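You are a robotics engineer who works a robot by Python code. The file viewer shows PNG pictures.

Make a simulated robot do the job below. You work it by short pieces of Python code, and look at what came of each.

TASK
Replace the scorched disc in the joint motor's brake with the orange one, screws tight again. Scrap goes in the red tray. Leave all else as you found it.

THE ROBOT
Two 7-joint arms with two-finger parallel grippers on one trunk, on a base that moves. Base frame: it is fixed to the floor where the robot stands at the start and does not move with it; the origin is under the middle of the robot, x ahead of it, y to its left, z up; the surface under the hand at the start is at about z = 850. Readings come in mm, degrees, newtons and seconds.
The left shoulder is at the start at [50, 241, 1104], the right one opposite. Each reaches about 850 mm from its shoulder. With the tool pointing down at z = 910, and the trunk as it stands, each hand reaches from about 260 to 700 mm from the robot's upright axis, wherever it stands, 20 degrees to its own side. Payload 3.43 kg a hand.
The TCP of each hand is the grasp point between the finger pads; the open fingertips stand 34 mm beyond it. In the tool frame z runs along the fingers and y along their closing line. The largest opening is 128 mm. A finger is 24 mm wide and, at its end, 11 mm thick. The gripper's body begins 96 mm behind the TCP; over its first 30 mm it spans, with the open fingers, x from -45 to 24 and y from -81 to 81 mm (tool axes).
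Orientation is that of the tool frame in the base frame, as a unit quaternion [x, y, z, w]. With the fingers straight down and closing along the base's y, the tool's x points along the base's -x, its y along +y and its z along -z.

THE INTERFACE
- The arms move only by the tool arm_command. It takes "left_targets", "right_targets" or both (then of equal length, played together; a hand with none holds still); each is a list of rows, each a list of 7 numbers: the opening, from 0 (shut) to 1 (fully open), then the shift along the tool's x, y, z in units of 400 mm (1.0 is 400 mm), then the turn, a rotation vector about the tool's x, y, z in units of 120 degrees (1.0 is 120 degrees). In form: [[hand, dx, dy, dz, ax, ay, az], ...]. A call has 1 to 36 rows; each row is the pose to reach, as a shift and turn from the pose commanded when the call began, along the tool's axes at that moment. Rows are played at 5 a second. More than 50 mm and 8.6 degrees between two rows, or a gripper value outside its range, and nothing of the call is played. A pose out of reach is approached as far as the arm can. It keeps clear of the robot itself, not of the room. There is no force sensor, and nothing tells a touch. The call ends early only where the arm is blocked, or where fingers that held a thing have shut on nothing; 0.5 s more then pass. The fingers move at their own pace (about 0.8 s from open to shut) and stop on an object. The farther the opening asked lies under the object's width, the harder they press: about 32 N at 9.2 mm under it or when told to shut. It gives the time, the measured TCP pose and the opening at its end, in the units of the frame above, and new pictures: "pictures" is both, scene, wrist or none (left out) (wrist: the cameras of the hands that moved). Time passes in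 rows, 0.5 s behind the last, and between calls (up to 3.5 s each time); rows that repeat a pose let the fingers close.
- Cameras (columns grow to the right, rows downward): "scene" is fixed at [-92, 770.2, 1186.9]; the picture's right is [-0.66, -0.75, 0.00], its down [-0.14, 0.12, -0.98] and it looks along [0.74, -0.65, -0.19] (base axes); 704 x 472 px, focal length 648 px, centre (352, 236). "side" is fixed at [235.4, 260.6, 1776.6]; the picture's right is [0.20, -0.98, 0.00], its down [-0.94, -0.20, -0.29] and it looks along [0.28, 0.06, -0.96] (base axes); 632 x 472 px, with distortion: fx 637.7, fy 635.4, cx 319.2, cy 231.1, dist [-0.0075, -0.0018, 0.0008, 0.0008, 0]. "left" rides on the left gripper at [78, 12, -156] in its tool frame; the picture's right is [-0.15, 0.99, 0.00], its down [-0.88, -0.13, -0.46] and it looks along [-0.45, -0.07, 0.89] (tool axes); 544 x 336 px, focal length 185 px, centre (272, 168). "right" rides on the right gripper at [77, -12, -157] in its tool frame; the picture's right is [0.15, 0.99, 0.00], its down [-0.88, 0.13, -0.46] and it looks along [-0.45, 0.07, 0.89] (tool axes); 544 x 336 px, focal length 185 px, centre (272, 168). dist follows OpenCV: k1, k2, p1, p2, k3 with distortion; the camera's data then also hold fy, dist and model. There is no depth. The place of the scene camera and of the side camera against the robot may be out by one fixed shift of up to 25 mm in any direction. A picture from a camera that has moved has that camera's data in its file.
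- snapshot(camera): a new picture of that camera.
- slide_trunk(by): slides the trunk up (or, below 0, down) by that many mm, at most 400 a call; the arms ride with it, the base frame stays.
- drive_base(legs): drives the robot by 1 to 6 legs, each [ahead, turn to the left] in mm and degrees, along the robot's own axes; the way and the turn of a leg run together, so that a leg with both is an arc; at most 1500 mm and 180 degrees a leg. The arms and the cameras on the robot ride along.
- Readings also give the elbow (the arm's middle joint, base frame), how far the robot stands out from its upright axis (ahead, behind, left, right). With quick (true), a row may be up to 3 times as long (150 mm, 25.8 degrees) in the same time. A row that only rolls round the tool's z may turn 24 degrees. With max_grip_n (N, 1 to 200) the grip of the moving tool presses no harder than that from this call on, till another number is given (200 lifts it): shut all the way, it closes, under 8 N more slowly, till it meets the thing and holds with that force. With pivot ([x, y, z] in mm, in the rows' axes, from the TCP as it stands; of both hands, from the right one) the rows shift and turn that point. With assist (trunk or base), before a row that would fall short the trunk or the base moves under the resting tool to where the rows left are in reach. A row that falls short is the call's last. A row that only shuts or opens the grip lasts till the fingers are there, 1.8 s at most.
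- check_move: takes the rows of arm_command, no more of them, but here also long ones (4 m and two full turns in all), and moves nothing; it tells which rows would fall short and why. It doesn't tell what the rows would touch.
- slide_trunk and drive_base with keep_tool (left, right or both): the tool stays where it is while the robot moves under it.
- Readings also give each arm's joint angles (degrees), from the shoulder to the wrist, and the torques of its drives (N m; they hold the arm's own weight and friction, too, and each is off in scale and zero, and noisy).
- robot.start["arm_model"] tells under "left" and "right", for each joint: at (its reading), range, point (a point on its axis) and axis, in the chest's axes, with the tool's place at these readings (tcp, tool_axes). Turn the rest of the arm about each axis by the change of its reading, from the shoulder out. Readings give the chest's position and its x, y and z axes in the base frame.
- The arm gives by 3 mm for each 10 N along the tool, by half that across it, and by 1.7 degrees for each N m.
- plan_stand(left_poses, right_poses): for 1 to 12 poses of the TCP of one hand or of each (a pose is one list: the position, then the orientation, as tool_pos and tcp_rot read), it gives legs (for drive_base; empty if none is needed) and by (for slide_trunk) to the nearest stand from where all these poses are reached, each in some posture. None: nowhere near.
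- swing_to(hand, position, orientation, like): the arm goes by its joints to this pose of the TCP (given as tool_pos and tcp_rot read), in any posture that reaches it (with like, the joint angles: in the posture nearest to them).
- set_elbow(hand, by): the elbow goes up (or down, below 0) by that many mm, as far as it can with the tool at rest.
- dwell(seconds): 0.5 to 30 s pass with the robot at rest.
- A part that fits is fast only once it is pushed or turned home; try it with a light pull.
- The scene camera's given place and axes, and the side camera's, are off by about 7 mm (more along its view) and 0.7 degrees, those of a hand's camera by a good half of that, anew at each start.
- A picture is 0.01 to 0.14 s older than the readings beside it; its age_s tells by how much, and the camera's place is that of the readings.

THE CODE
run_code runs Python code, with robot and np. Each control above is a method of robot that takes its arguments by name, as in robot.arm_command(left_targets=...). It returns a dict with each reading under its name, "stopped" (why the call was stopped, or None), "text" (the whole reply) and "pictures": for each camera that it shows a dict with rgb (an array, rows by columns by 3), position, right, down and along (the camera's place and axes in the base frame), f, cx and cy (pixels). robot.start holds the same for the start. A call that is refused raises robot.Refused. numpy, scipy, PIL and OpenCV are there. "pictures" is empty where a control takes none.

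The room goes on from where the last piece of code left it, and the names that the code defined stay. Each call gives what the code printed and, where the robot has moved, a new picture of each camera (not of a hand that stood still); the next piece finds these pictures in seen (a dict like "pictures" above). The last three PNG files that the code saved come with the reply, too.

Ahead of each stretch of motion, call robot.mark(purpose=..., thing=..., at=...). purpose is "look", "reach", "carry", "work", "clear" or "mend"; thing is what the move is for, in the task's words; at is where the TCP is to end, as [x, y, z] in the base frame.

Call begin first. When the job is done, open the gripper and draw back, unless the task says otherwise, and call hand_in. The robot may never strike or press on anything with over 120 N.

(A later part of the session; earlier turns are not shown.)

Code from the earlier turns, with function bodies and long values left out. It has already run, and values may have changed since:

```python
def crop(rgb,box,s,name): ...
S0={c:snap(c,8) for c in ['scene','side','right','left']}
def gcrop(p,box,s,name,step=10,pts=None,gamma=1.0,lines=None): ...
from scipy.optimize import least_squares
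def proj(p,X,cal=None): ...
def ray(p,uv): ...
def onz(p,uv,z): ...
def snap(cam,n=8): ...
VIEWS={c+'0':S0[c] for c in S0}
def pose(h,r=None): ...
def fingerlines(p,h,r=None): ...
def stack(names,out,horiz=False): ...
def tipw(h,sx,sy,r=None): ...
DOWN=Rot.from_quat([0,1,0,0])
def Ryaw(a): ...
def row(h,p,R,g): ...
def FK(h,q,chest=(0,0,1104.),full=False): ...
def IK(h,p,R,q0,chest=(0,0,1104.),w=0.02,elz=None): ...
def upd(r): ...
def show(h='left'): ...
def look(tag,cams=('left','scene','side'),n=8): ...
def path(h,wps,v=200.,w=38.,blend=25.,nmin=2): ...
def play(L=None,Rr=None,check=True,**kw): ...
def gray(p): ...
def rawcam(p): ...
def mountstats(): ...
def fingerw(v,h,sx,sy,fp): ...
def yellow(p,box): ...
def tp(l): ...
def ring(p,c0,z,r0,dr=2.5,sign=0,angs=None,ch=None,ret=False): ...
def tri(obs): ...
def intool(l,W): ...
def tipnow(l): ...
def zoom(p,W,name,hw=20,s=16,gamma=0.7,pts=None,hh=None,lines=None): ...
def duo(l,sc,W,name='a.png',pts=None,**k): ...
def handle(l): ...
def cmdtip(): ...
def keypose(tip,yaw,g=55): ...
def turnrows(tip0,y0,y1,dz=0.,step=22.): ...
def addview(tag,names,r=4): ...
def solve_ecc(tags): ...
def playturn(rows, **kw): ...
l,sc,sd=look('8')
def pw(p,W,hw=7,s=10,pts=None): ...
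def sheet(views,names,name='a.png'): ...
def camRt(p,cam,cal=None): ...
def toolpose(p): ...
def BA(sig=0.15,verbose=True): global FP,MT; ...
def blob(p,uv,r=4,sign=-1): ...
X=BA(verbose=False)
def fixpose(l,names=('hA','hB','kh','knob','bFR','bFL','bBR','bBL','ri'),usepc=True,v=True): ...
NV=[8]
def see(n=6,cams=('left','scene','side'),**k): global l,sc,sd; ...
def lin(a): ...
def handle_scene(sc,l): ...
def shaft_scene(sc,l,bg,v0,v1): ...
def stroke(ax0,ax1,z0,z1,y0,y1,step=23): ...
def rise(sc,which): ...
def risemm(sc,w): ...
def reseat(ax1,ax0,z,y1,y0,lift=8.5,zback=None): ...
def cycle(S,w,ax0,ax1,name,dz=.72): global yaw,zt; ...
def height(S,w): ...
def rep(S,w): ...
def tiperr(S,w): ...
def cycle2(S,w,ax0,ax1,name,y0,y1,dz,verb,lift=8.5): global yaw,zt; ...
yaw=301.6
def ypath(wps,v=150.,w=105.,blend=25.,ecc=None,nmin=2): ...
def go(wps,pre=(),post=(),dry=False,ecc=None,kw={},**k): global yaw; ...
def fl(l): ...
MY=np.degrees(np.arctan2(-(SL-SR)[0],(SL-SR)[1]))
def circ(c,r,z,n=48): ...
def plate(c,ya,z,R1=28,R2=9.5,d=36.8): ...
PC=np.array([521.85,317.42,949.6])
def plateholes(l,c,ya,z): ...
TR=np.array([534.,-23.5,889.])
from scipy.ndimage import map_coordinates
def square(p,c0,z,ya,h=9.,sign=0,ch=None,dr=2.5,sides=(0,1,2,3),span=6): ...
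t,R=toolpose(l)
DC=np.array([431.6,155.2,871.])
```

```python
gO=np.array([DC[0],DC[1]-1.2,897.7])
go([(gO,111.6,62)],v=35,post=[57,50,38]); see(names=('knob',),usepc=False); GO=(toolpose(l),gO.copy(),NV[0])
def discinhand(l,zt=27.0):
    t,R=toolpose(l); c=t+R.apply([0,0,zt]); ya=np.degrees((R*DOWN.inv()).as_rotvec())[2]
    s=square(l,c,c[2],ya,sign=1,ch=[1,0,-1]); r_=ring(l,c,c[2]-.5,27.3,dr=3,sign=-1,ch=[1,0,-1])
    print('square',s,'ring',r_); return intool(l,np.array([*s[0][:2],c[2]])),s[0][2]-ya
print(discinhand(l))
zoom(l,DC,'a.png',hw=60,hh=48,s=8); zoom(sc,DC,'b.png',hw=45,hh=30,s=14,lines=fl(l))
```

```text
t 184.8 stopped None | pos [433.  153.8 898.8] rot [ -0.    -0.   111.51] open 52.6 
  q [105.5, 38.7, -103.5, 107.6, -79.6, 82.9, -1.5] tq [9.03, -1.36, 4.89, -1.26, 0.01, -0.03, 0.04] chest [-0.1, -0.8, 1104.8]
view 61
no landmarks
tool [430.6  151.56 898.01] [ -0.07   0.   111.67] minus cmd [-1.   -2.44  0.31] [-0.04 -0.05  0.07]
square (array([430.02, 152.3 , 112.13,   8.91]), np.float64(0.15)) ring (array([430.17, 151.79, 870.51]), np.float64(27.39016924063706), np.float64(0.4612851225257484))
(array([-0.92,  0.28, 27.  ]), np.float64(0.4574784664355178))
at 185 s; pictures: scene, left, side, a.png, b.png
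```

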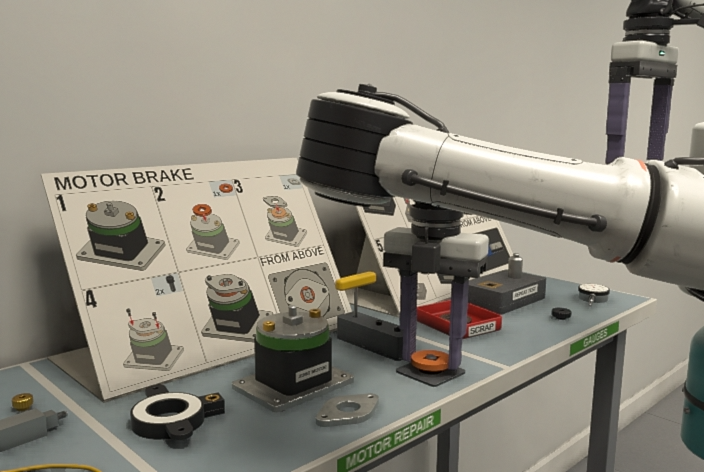

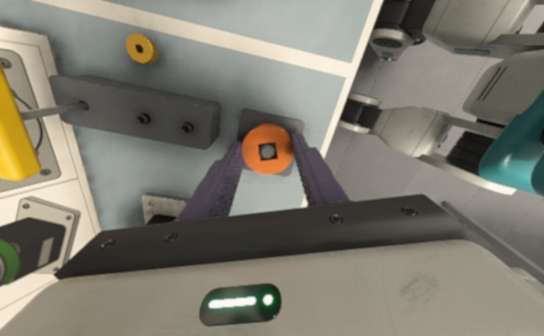

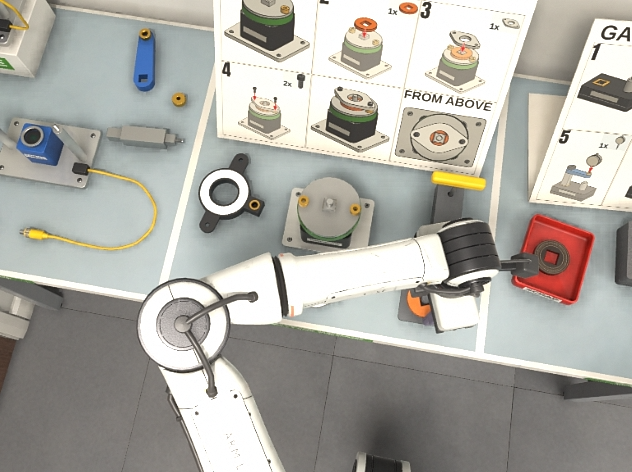

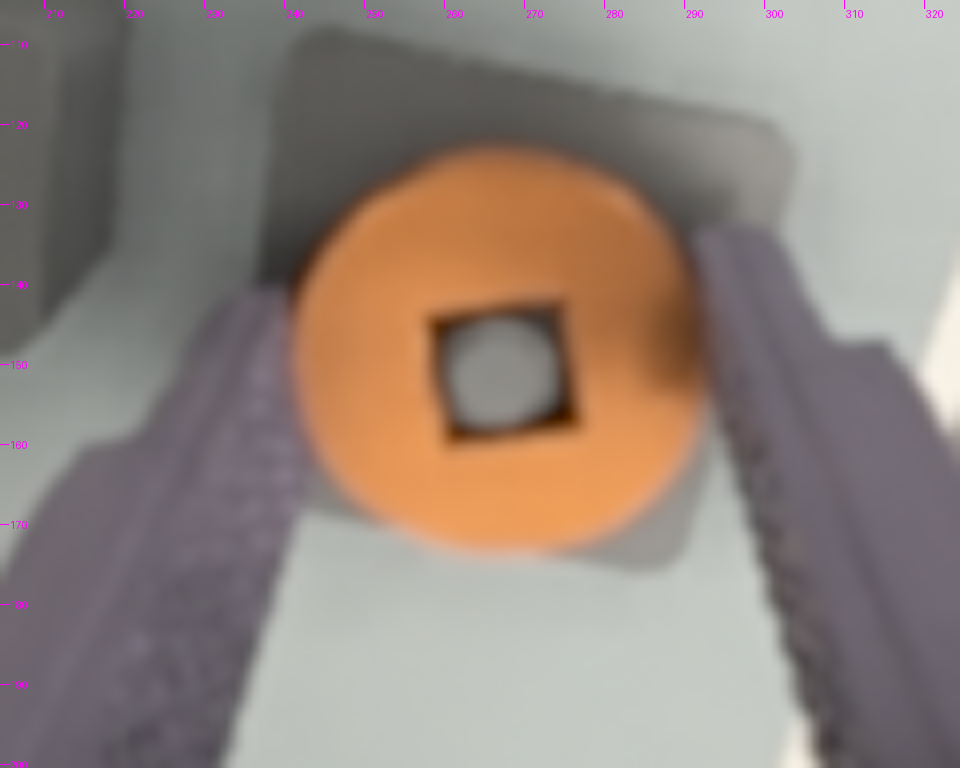

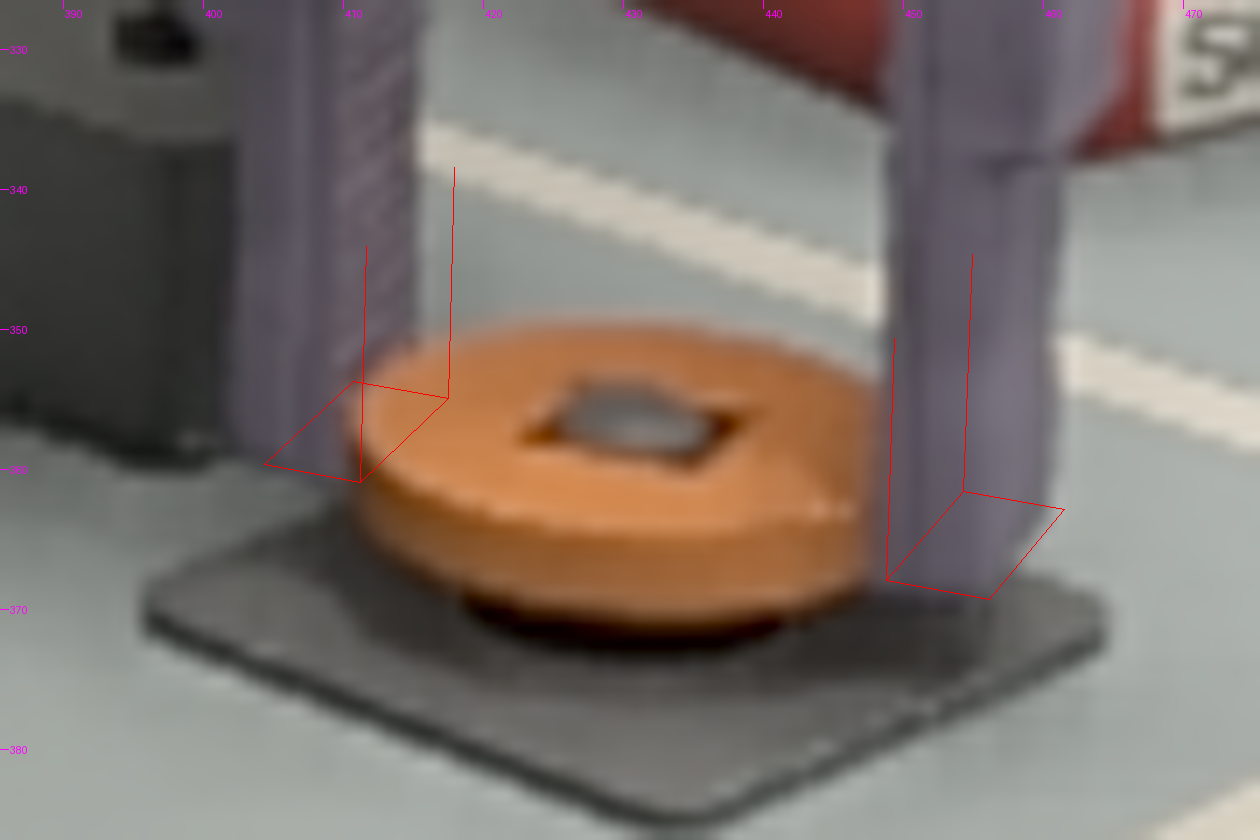

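```python
HUB=np.array([521.95,317.4]); DE=np.array([-0.7,0.28,27.])
pD=np.array([521.5,316.1,980.])
robot.mark(purpose='carry',thing='orange disc onto the hub',at=[pD[0],pD[1],968.5])
go([(gO+[0,0,35],111.6,38,70),([470,215,1000],103,38),([pD[0],pD[1],1003],91.1,38),(pD,91.1,38,40)],blend=14,v=140,w=40)
def fix2(l,v=True):
    # pose from the brass posts' outer rims as well as the dots
    fixpose(l,names=('bFR','bBR','bFL','bBL','ri'),usepc=False,v=v)
see(names=('bFR','bBR','ri'),usepc=False); print(discinhand(l))
t,R=toolpose(l); print('disc-hub',(t+R.apply(DE))[:2]-HUB, 'post R',ring(l,X['pR'],941.5,7.4,dr=2,sign=-1,ch=[1,0,-1],angs=np.arange(160,380,6)),ring(VIEWS['left58'],X['pR'],941.5,7.4,dr=2,sign=-1,ch=[1,0,-1],angs=np.arange(160,380,6)),ring(VIEWS['left57'],X['pR'],941.5,7.4,dr=2,sign=-1,ch=[1,0,-1],angs=np.arange(160,380,6)))
zoom(l,PC,'a.png',hw=60,hh=48,s=10); zoom(sc,PC,'b.png',hw=45,hh=30,s=14,lines=[circ(HUB,27,t[2]-27),circ(HUB,27,t[2]-35)])
```

```text
t 188.3 stopped None | pos [523.5 315.7 981.7] rot [-0.13  0.13 91.3 ] open 52.6 
  q [108.9, 48.0, -98.6, 80.5, -78.3, 97.4, -56.5] tq [9.49, -2.69, 4.75, -1.45, -0.02, 0.0, 0.05] chest [0.1, -0.1, 1105.1]
view 62
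fix ['bFR', 'bBR', 'ri'] [ 2.03  0.86 -0.32  0.02 -0.05 -0.02] rms 0.05
tool [522.43 316.02 981.58] [-0.1   0.18 91.29] minus cmd [ 0.93 -0.08  1.58] [-0.18  0.05  0.19]
square (array([522.18, 316.63,  93.41,   8.95]), np.float64(0.19)) ring (array([522.24, 316.42, 954.08]), np.float64(27.119674584317078), np.float64(0.41884076438553913))
(array([-0.69,  0.22, 27.  ]), np.float64(2.1165627698079277))
disc-hub [ 0.17 -0.77] post R (array([523.24, 279.99, 941.5 ]), np.float64(7.183178190041365), np.float64(0.043556322505651966)) (array([523.27, 280.  , 941.5 ]), np.float64(7.191752630955562), np.float64(0.03773686788376791)) (array([523.08, 280.11, 941.5 ]), np.float64(7.165265256021139), np.float64(0.050824056825770715))
at 188 s; pictures: scene, left, side, a.png, b.png
```

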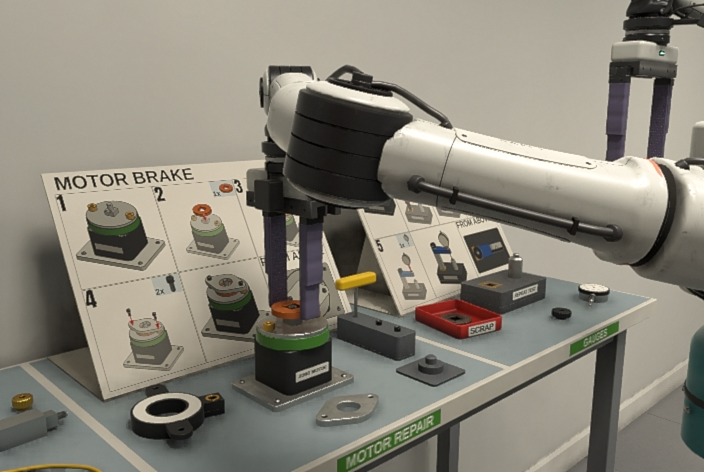

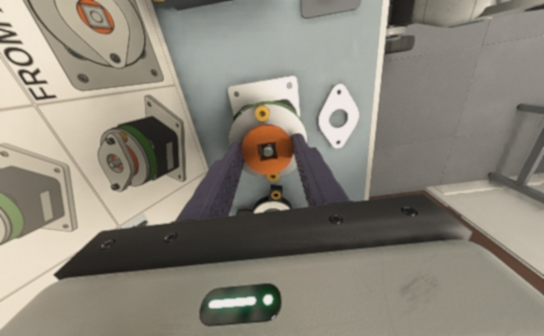

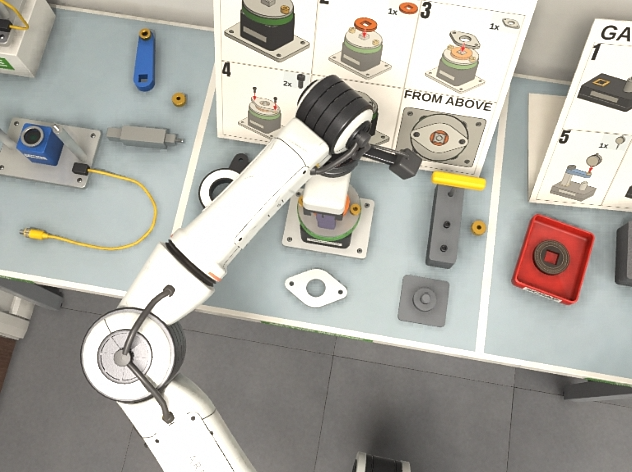

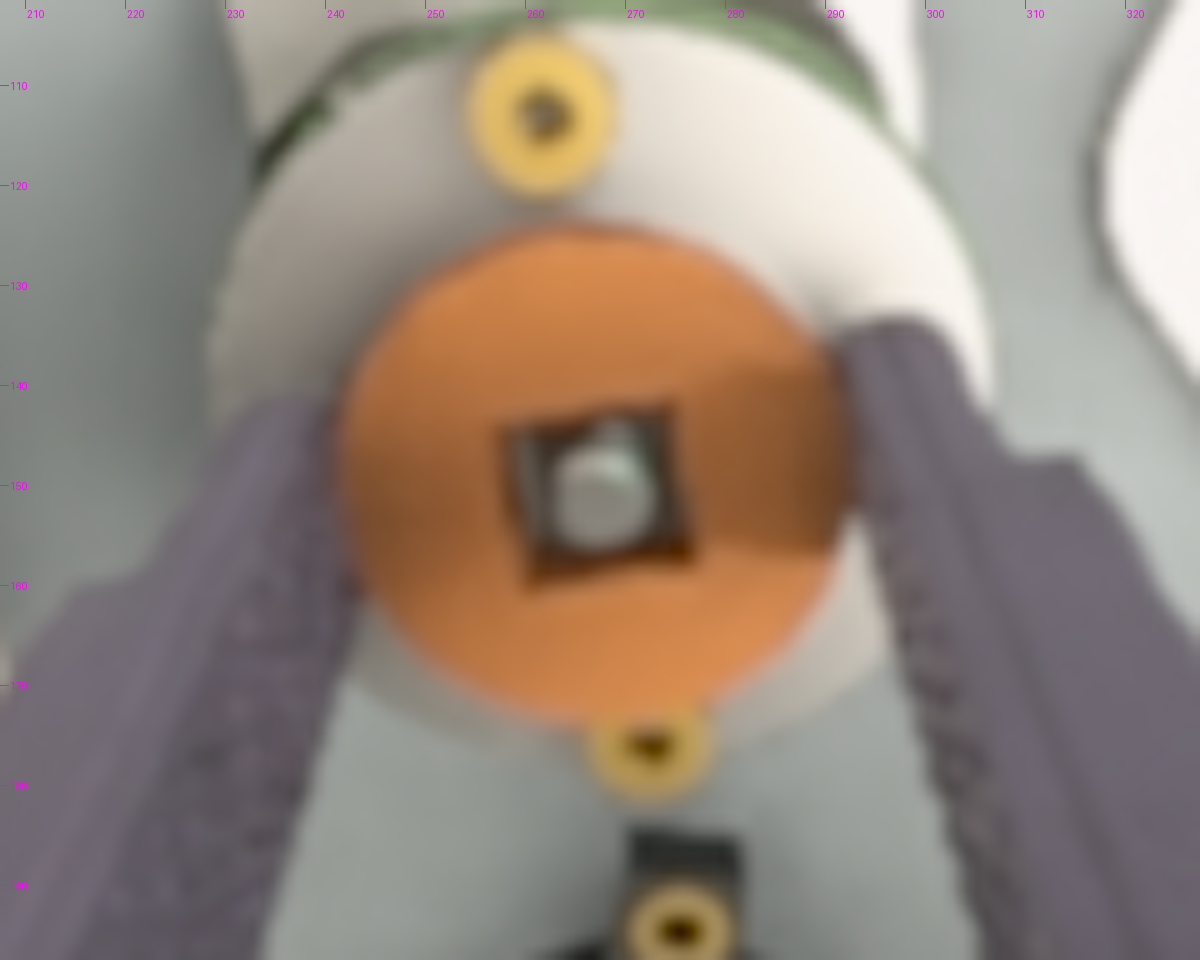

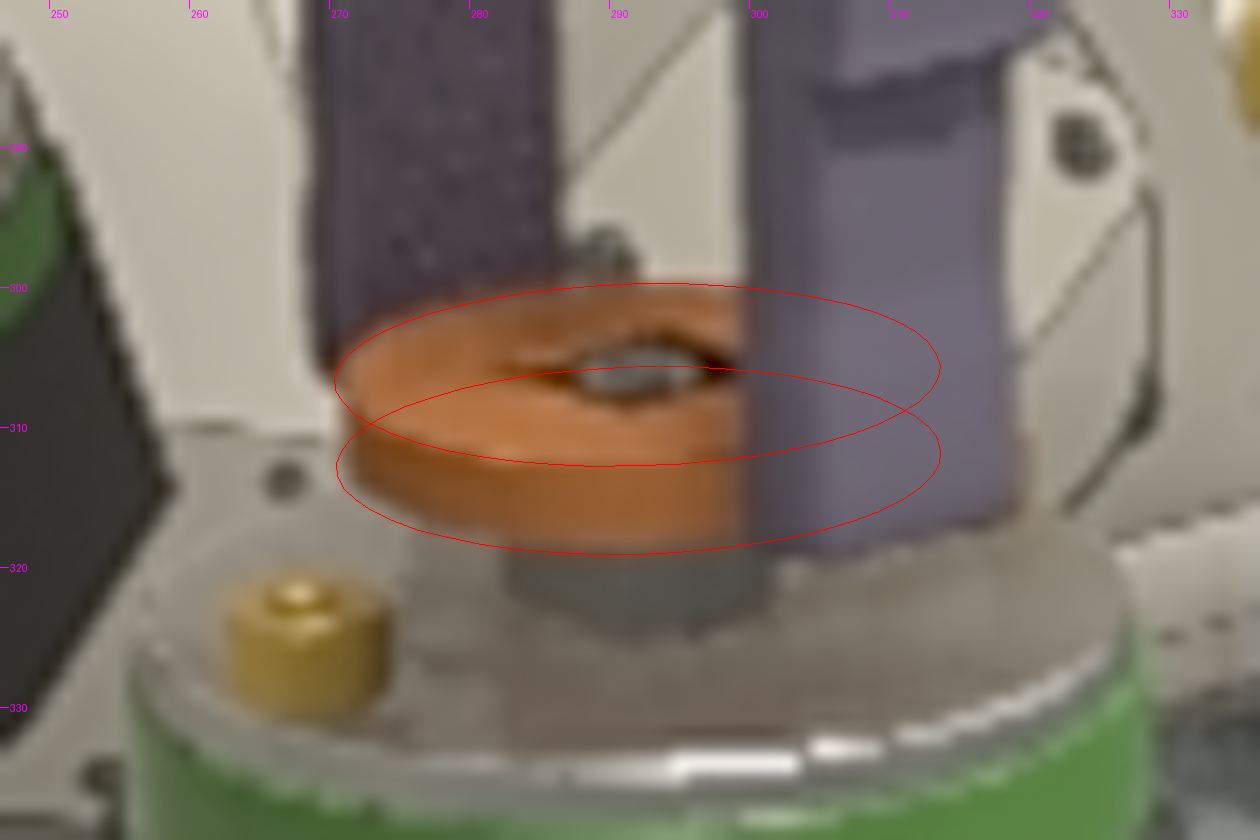

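```python
pD=np.array([521.2,316.9,973.3])
go([(pD+[0,0,5],90.8,38),(pD,90.8,38)],v=14,blend=1); see(names=('bFR','bBR','ri'),usepc=False); print(discinhand(l))
t,R=toolpose(l); print('disc-hub',(t+R.apply(DE))[:2]-HUB,'bottom',t[2]-35)
zoom(l,PC,'a.png',hw=60,hh=48,s=8); zoom(sc,PC,'b.png',hw=45,hh=30,s=14)
```

```text
t 189.5 stopped None | pos [522.  317.  975.9] rot [-0.38  0.13 90.81] open 52.6 
  q [108.2, 48.6, -98.6, 81.2, -78.7, 96.6, -56.8] tq [8.1, -1.47, 3.66, -0.68, -0.05, 0.33, -0.03] chest [0.0, -0.3, 1105.2]
view 63
fix ['bFR', 'bBR', 'ri'] [ 0.84  1.56  0.09  0.03 -0.04  0.02] rms 0.06
tool [521.8  317.16 975.5 ] [-0.48  0.07 90.83] minus cmd [0.6  0.26 2.2 ] [-0.35 -0.26  0.03]
square (array([521.84, 317.85,  91.97,   9.07]), np.float64(0.27)) ring (array([521.83, 317.54, 948.  ]), np.float64(27.055322792910733), np.float64(0.46347028383636446))
(array([-0.86,  0.08, 26.99]), np.float64(1.1411760267176305))
disc-hub [-0.31  0.29] bottom 940.4957481413697
at 190 s; pictures: scene, left, side, a.png, b.png
```

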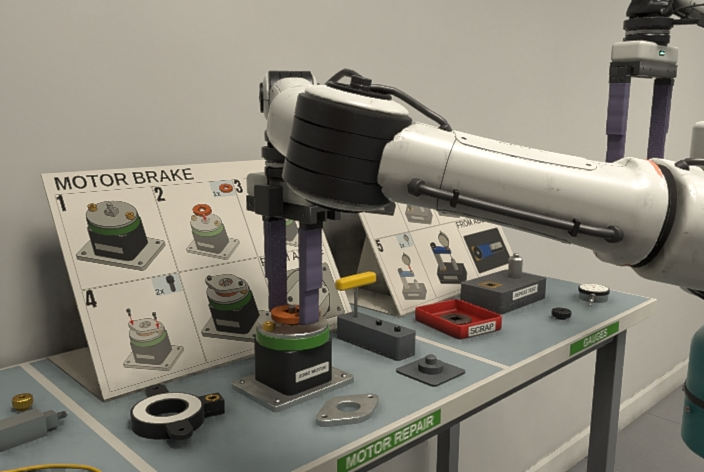

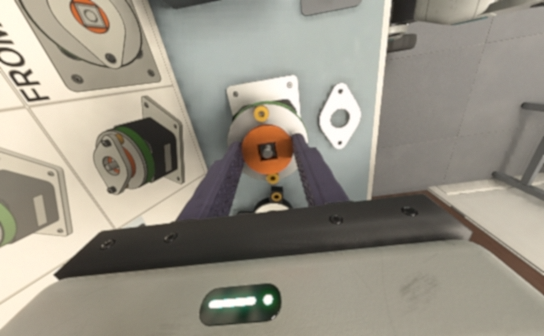

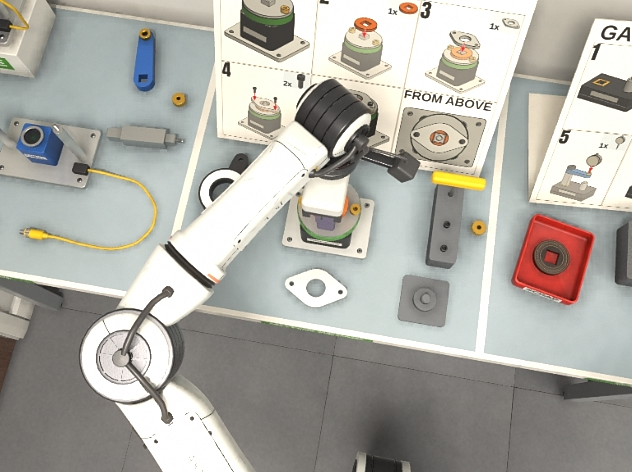

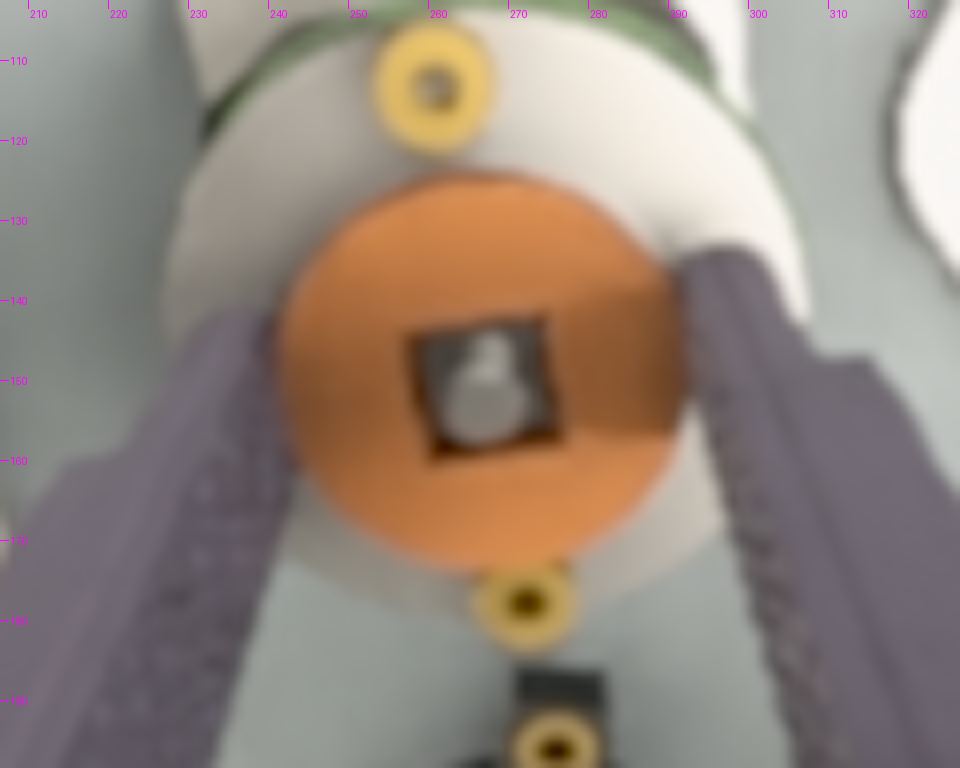

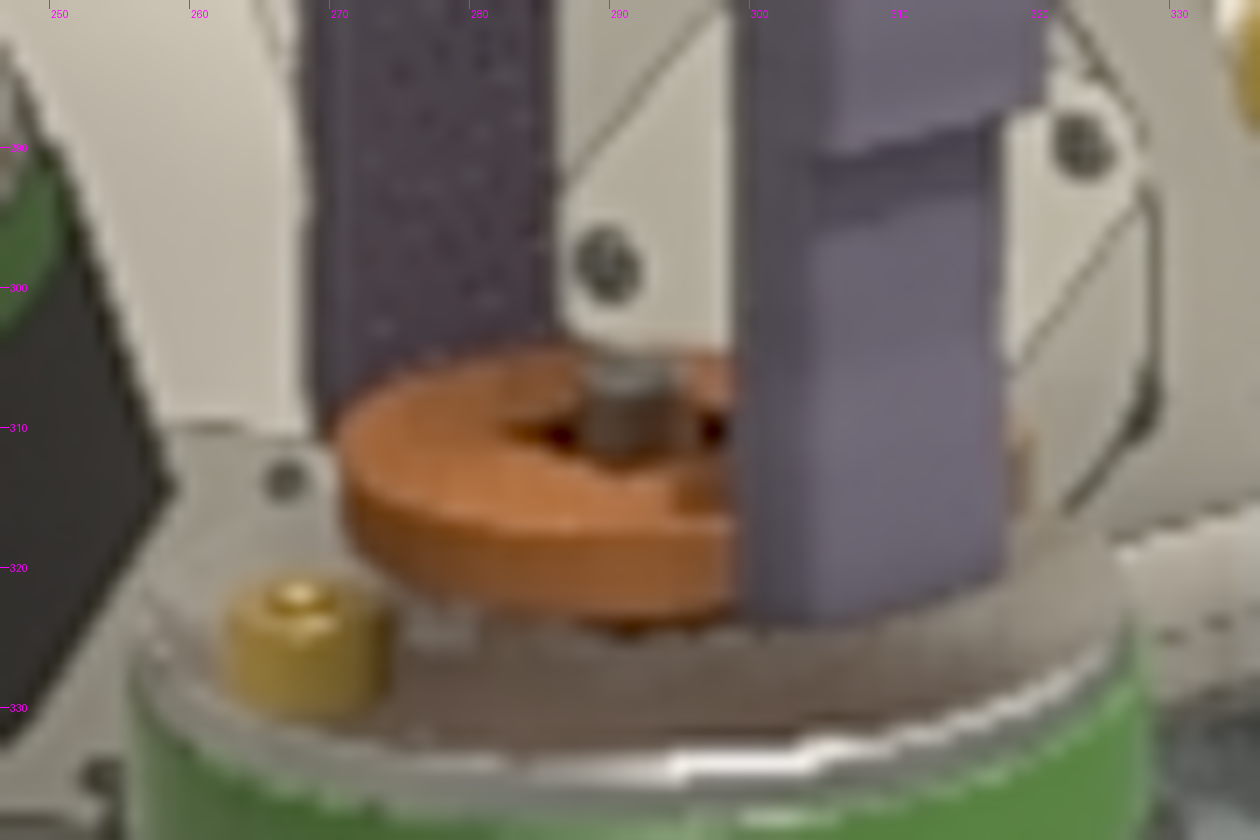

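```python
robot.mark(purpose='work',thing='orange disc: press it home on the hub',at=[521.7,316.6,967])
pD=np.array([521.7,316.6,971.8])
go([(pD+[0,0,1.5],91.2,38),(pD,91.2,38)],v=5,blend=.2); see(names=('bFR','bBR','ri'),usepc=False); print(discinhand(l))
t,R=toolpose(l); print('disc-hub',(t+R.apply(DE))[:2]-HUB,'bottom',t[2]-35)
zoom(l,PC,'a.png',hw=60,hh=48,s=8); zoom(sc,PC,'b.png',hw=45,hh=30,s=14)
```

```text
t 190.7 stopped None | pos [521.6 315.8 972.2] rot [ 0.26  0.26 91.3 ] open 52.6 
  q [107.9, 48.2, -98.8, 80.9, -78.9, 96.6, -56.3] tq [10.14, -1.82, 4.6, -1.09, -0.09, 0.09, 0.06] chest [0.2, -0.1, 1105.1]
view 64
fix ['bFR', 'bBR', 'ri'] [-0.14  0.54 -1.07 -0.02  0.01 -0.  ] rms 0.11
tool [522.15 316.74 971.88] [ 0.23  0.14 91.34] minus cmd [0.45 0.14 0.08] [0.05 0.24 0.14]
square (array([521.97, 317.67,  91.91,   9.24]), np.float64(0.15)) ring (array([521.91, 317.44, 944.38]), np.float64(27.02433588208213), np.float64(0.360882946313235))
(array([-0.91,  0.05, 27.  ]), np.float64(0.5733849954653749))
disc-hub [-0.2   0.06] bottom 936.8764454824613
at 191 s; pictures: scene, left, side, a.png, b.png
```

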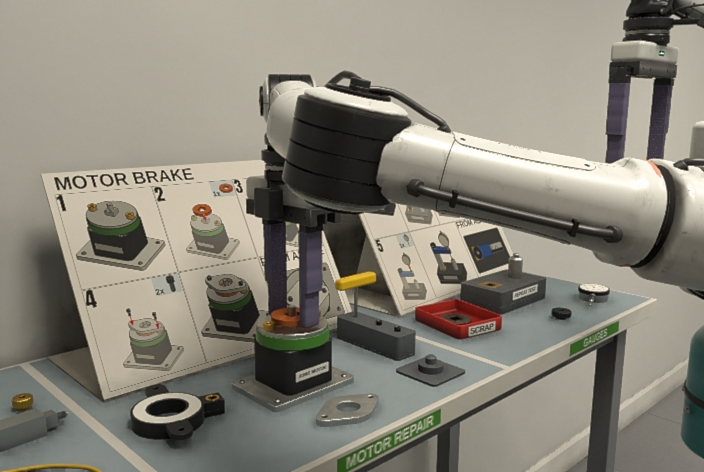

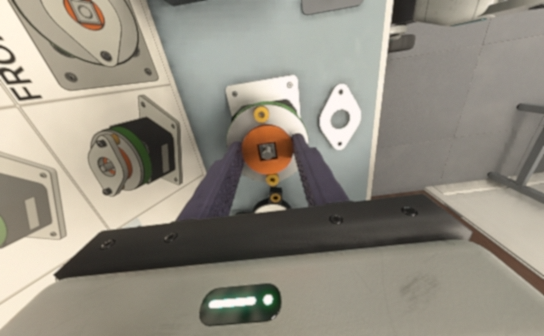

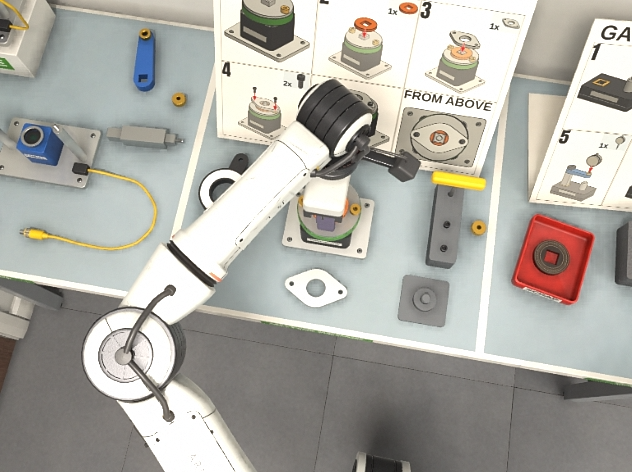

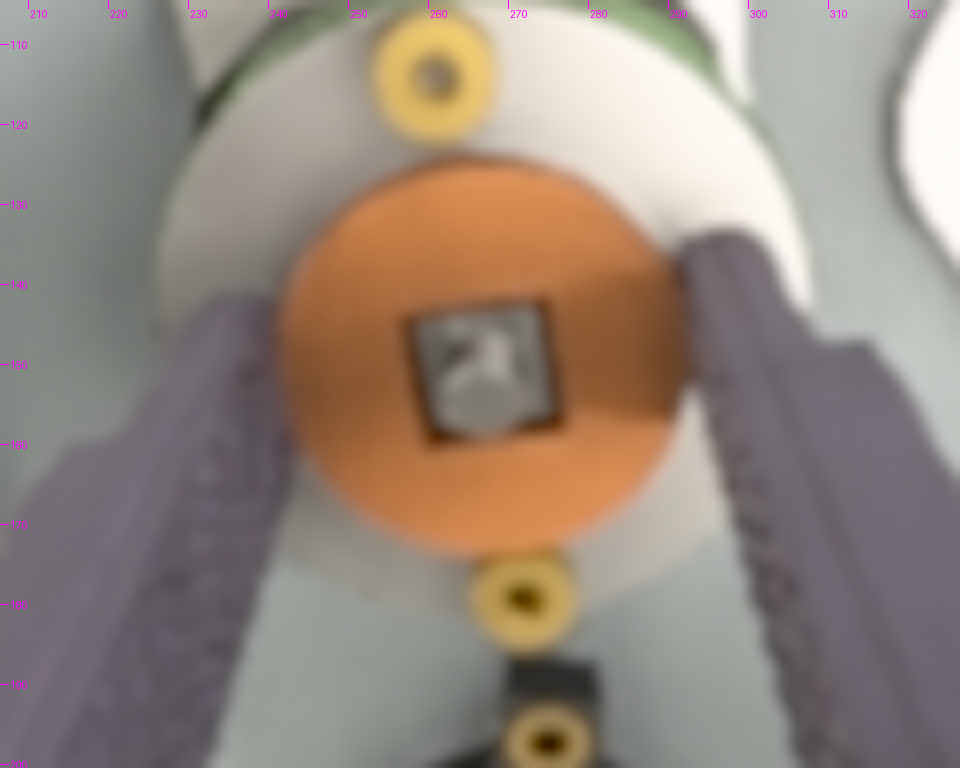

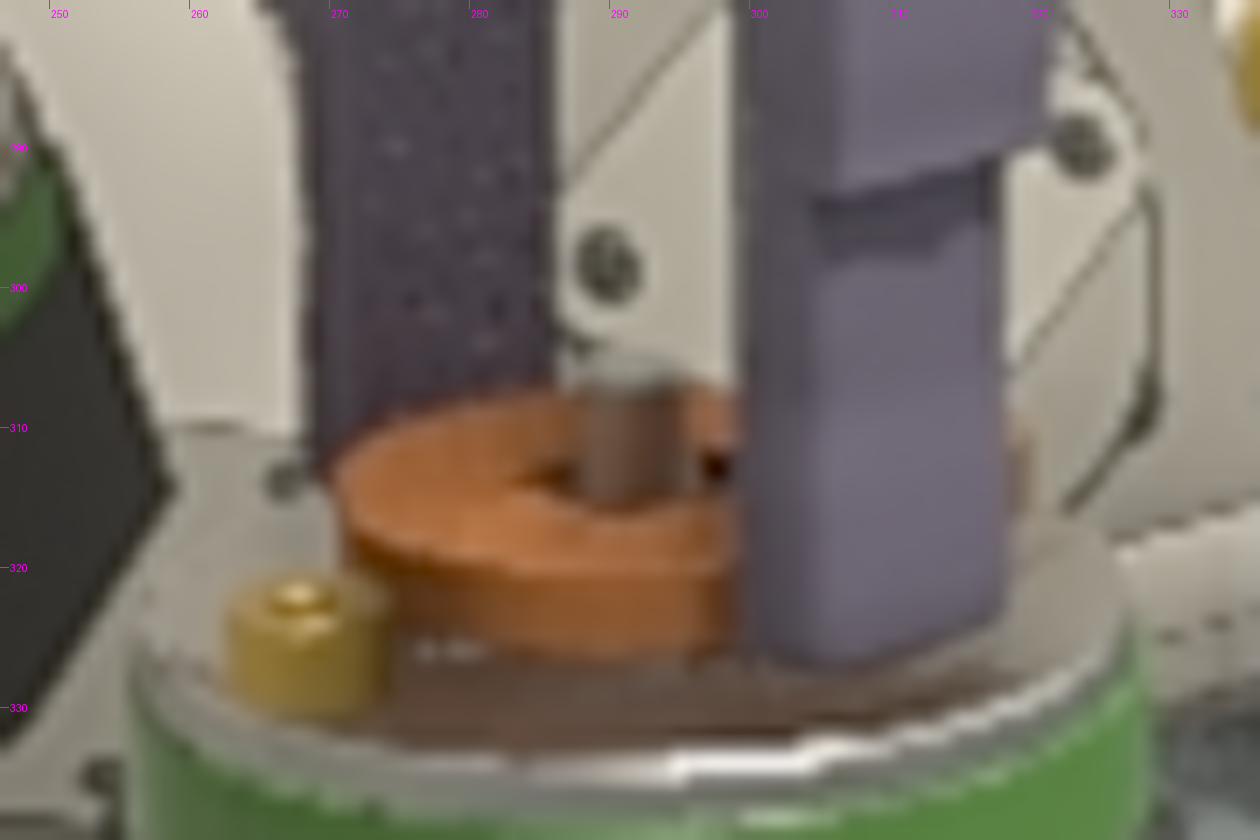

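```python
pD=np.array([521.7,316.6,965.0])
go([(pD,91.2,38)],v=15); see(names=('bFR','bBR','ri'),usepc=False); print(discinhand(l))
t,R=toolpose(l); print('disc-hub',(t+R.apply(DE))[:2]-HUB,'bottom',t[2]-35)
zoom(l,PC,'a.png',hw=60,hh=48,s=8); zoom(sc,PC,'t1.png',hw=45,hh=25,s=14); zoom(VIEWS['scene57'],PC,'t2.png',hw=45,hh=25,s=14); stack(['t1.png','t2.png'],'b.png')
```

```text
t 191.8 stopped None | pos [522.  315.7 968.9] rot [-0.26 -0.13 91.3 ] open 52.6 
  q [107.5, 48.7, -98.8, 81.5, -79.2, 95.9, -56.1] tq [7.33, -2.25, 3.17, -1.22, -0.06, 0.53, 0.01] chest [-0.1, -0.4, 1105.2]
view 65
fix ['bFR', 'bBR', 'ri'] [ 0.97  0.38 -0.36 -0.04 -0.03 -0.04] rms 0.11
tool [521.95 316.71 968.22] [-0.05 -0.01 91.41] minus cmd [0.25 0.11 3.22] [-0.03 -0.04  0.21]
square (array([521.83, 317.53,  91.89,   9.66]), np.float64(0.2)) ring (array([521.84, 317.49, 940.72]), np.float64(26.950891735723957), np.float64(0.3425924048795996))
(array([-0.83,  0.12, 27.  ]), np.float64(0.473956340143701))
disc-hub [-0.28 -0.01] bottom 933.2245923698572
at 192 s; pictures: scene, left, side, a.png, b.png
```

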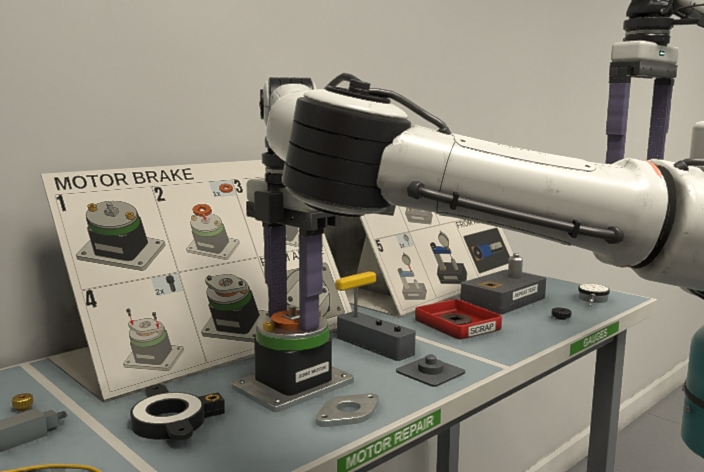

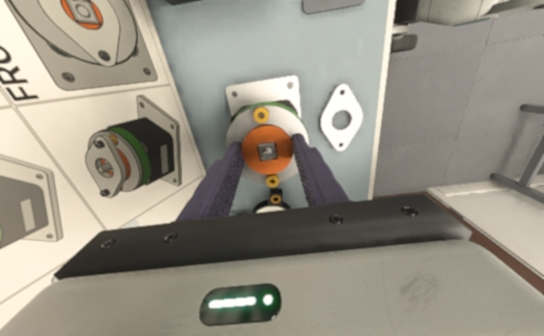

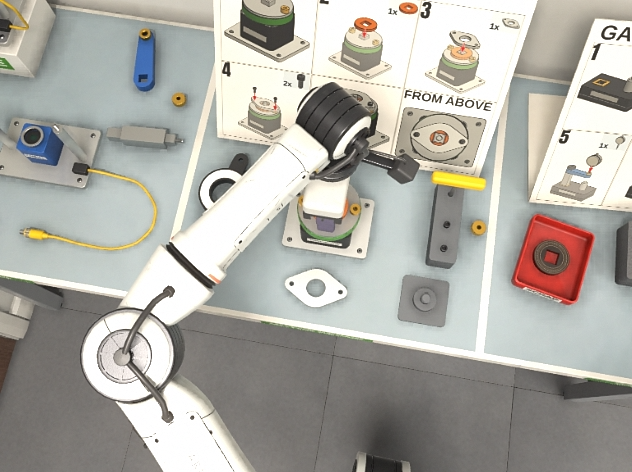

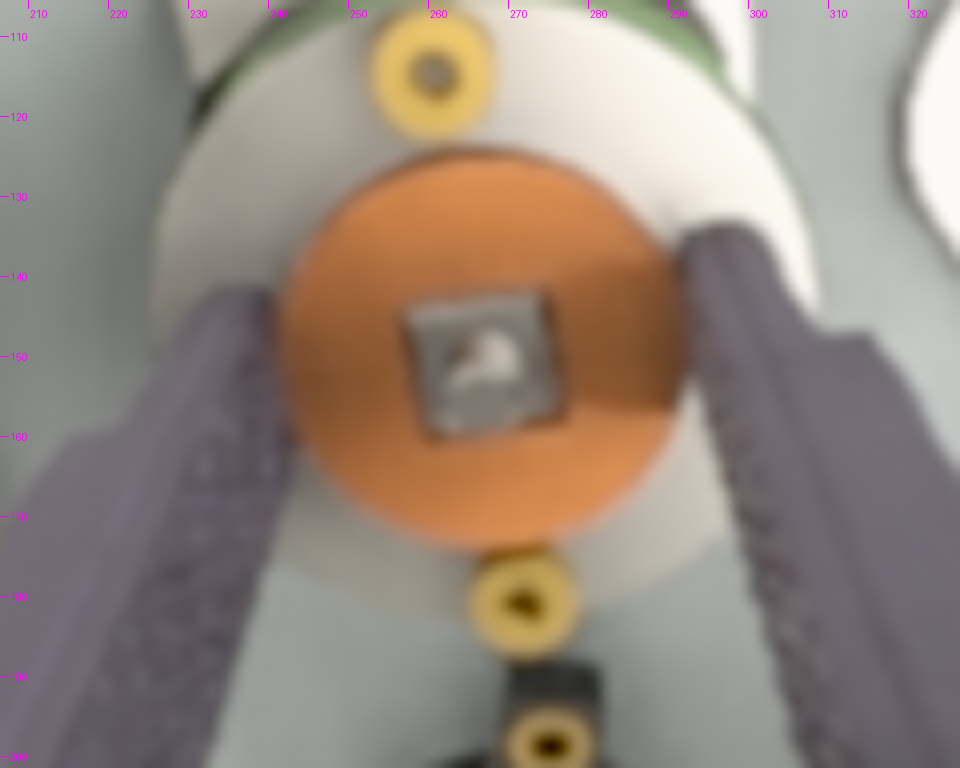

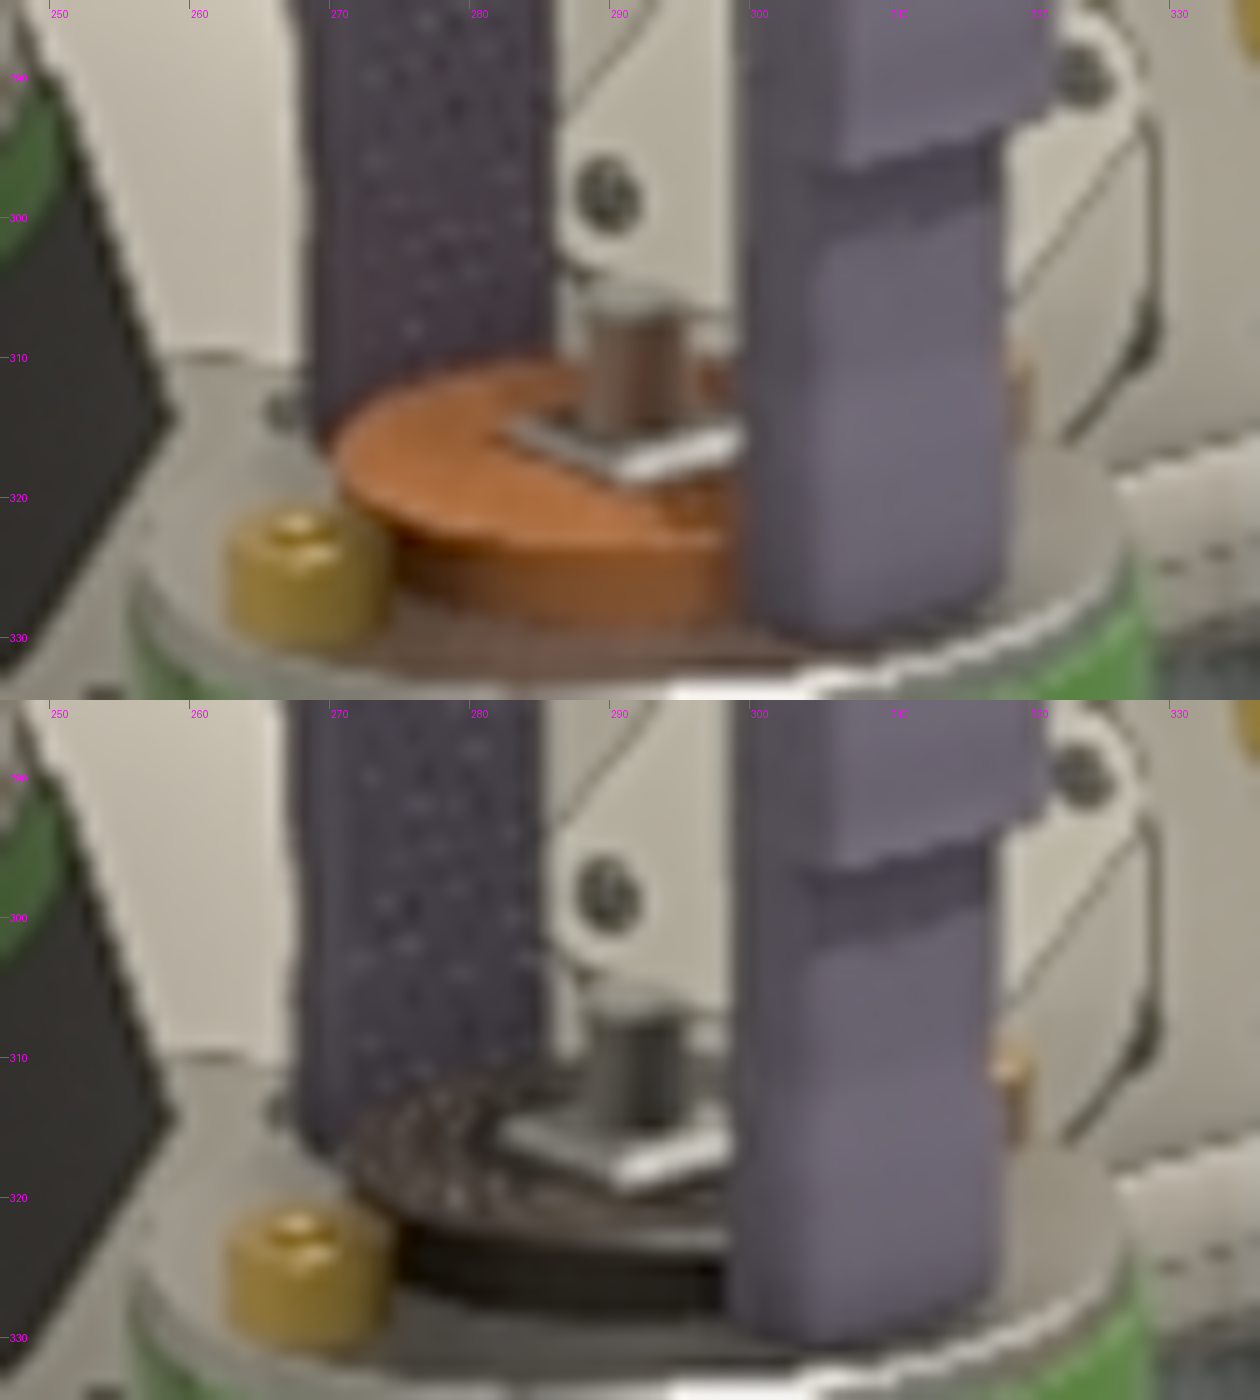

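```python
pl=plateholes(sd,[418,316],MY,858.2); print(pl,ring(sd,[418,316],858.2,13.6,sign=1))
PM=pl[2].copy(); pyaw=float(pl[3])
c0=pD+[0,0,3]
robot.mark(purpose='clear',thing='orange disc',at=(c0+[0,0,35]).tolist())
playturn([(c0,Ryaw(yaw),38),(c0,Ryaw(yaw),64)])
robot.mark(purpose='reach',thing='brake plate',at=[PM[0],PM[1],885])
go([(c0+[0,0,36],yaw,64,70),([PM[0],PM[1],1000],35,95),([PM[0],PM[1],925],pyaw,106),([PM[0],PM[1],899],pyaw,106,60)],blend=15)
see(names=('bFR','bFL'),usepc=False); print(plateholes(l,PM,MY,858.2),ring(l,PM,858.2,13.6,sign=1))
zoom(l,PM,'a.png',hw=65,hh=40,s=9,lines=fl(l),gamma=1); zoom(sd,PC,'b.png',hw=45,hh=30,s=12)
```

```text
(array([416.95, 352.62, 858.2 ]), array([418.83, 279.11, 858.2 ]), array([417.89, 315.87, 858.2 ]), np.float64(1.46), np.float64(73.54)) (array([417.88, 315.91, 858.2 ]), np.float64(14.072072958112908), np.float64(0.2831074463998762))
t 195.7 stopped None | pos [418.4 317.  899. ] rot [ 0.   -0.23  1.38] open 105.6 
  q [102.8, 65.9, -99.5, 111.5, -84.5, 89.9, -133.4] tq [7.11, -3.41, 4.96, -0.79, 0.04, 0.03, 0.07] chest [-0.4, 0.8, 1104.4]
view 66
fix ['bFR', 'bFL'] [-0.17  0.85  0.59 -0.01 -0.01  0.06] rms 0.09
tool [418.23 317.16 898.97] [-0.02 -0.23  1.42] minus cmd [ 0.34  1.29 -0.03] [-0.01 -0.23 -0.04]
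(array([416.44, 352.81, 858.2 ]), array([418.56, 279.39, 858.2 ]), array([417.5, 316.1, 858.2]), np.float64(1.65), np.float64(73.45)) (array([417.56, 316.1 , 858.2 ]), np.float64(13.91433204178495), np.float64(0.2693369519808414))
at 196 s; pictures: scene, left, side, a.png, b.png
```

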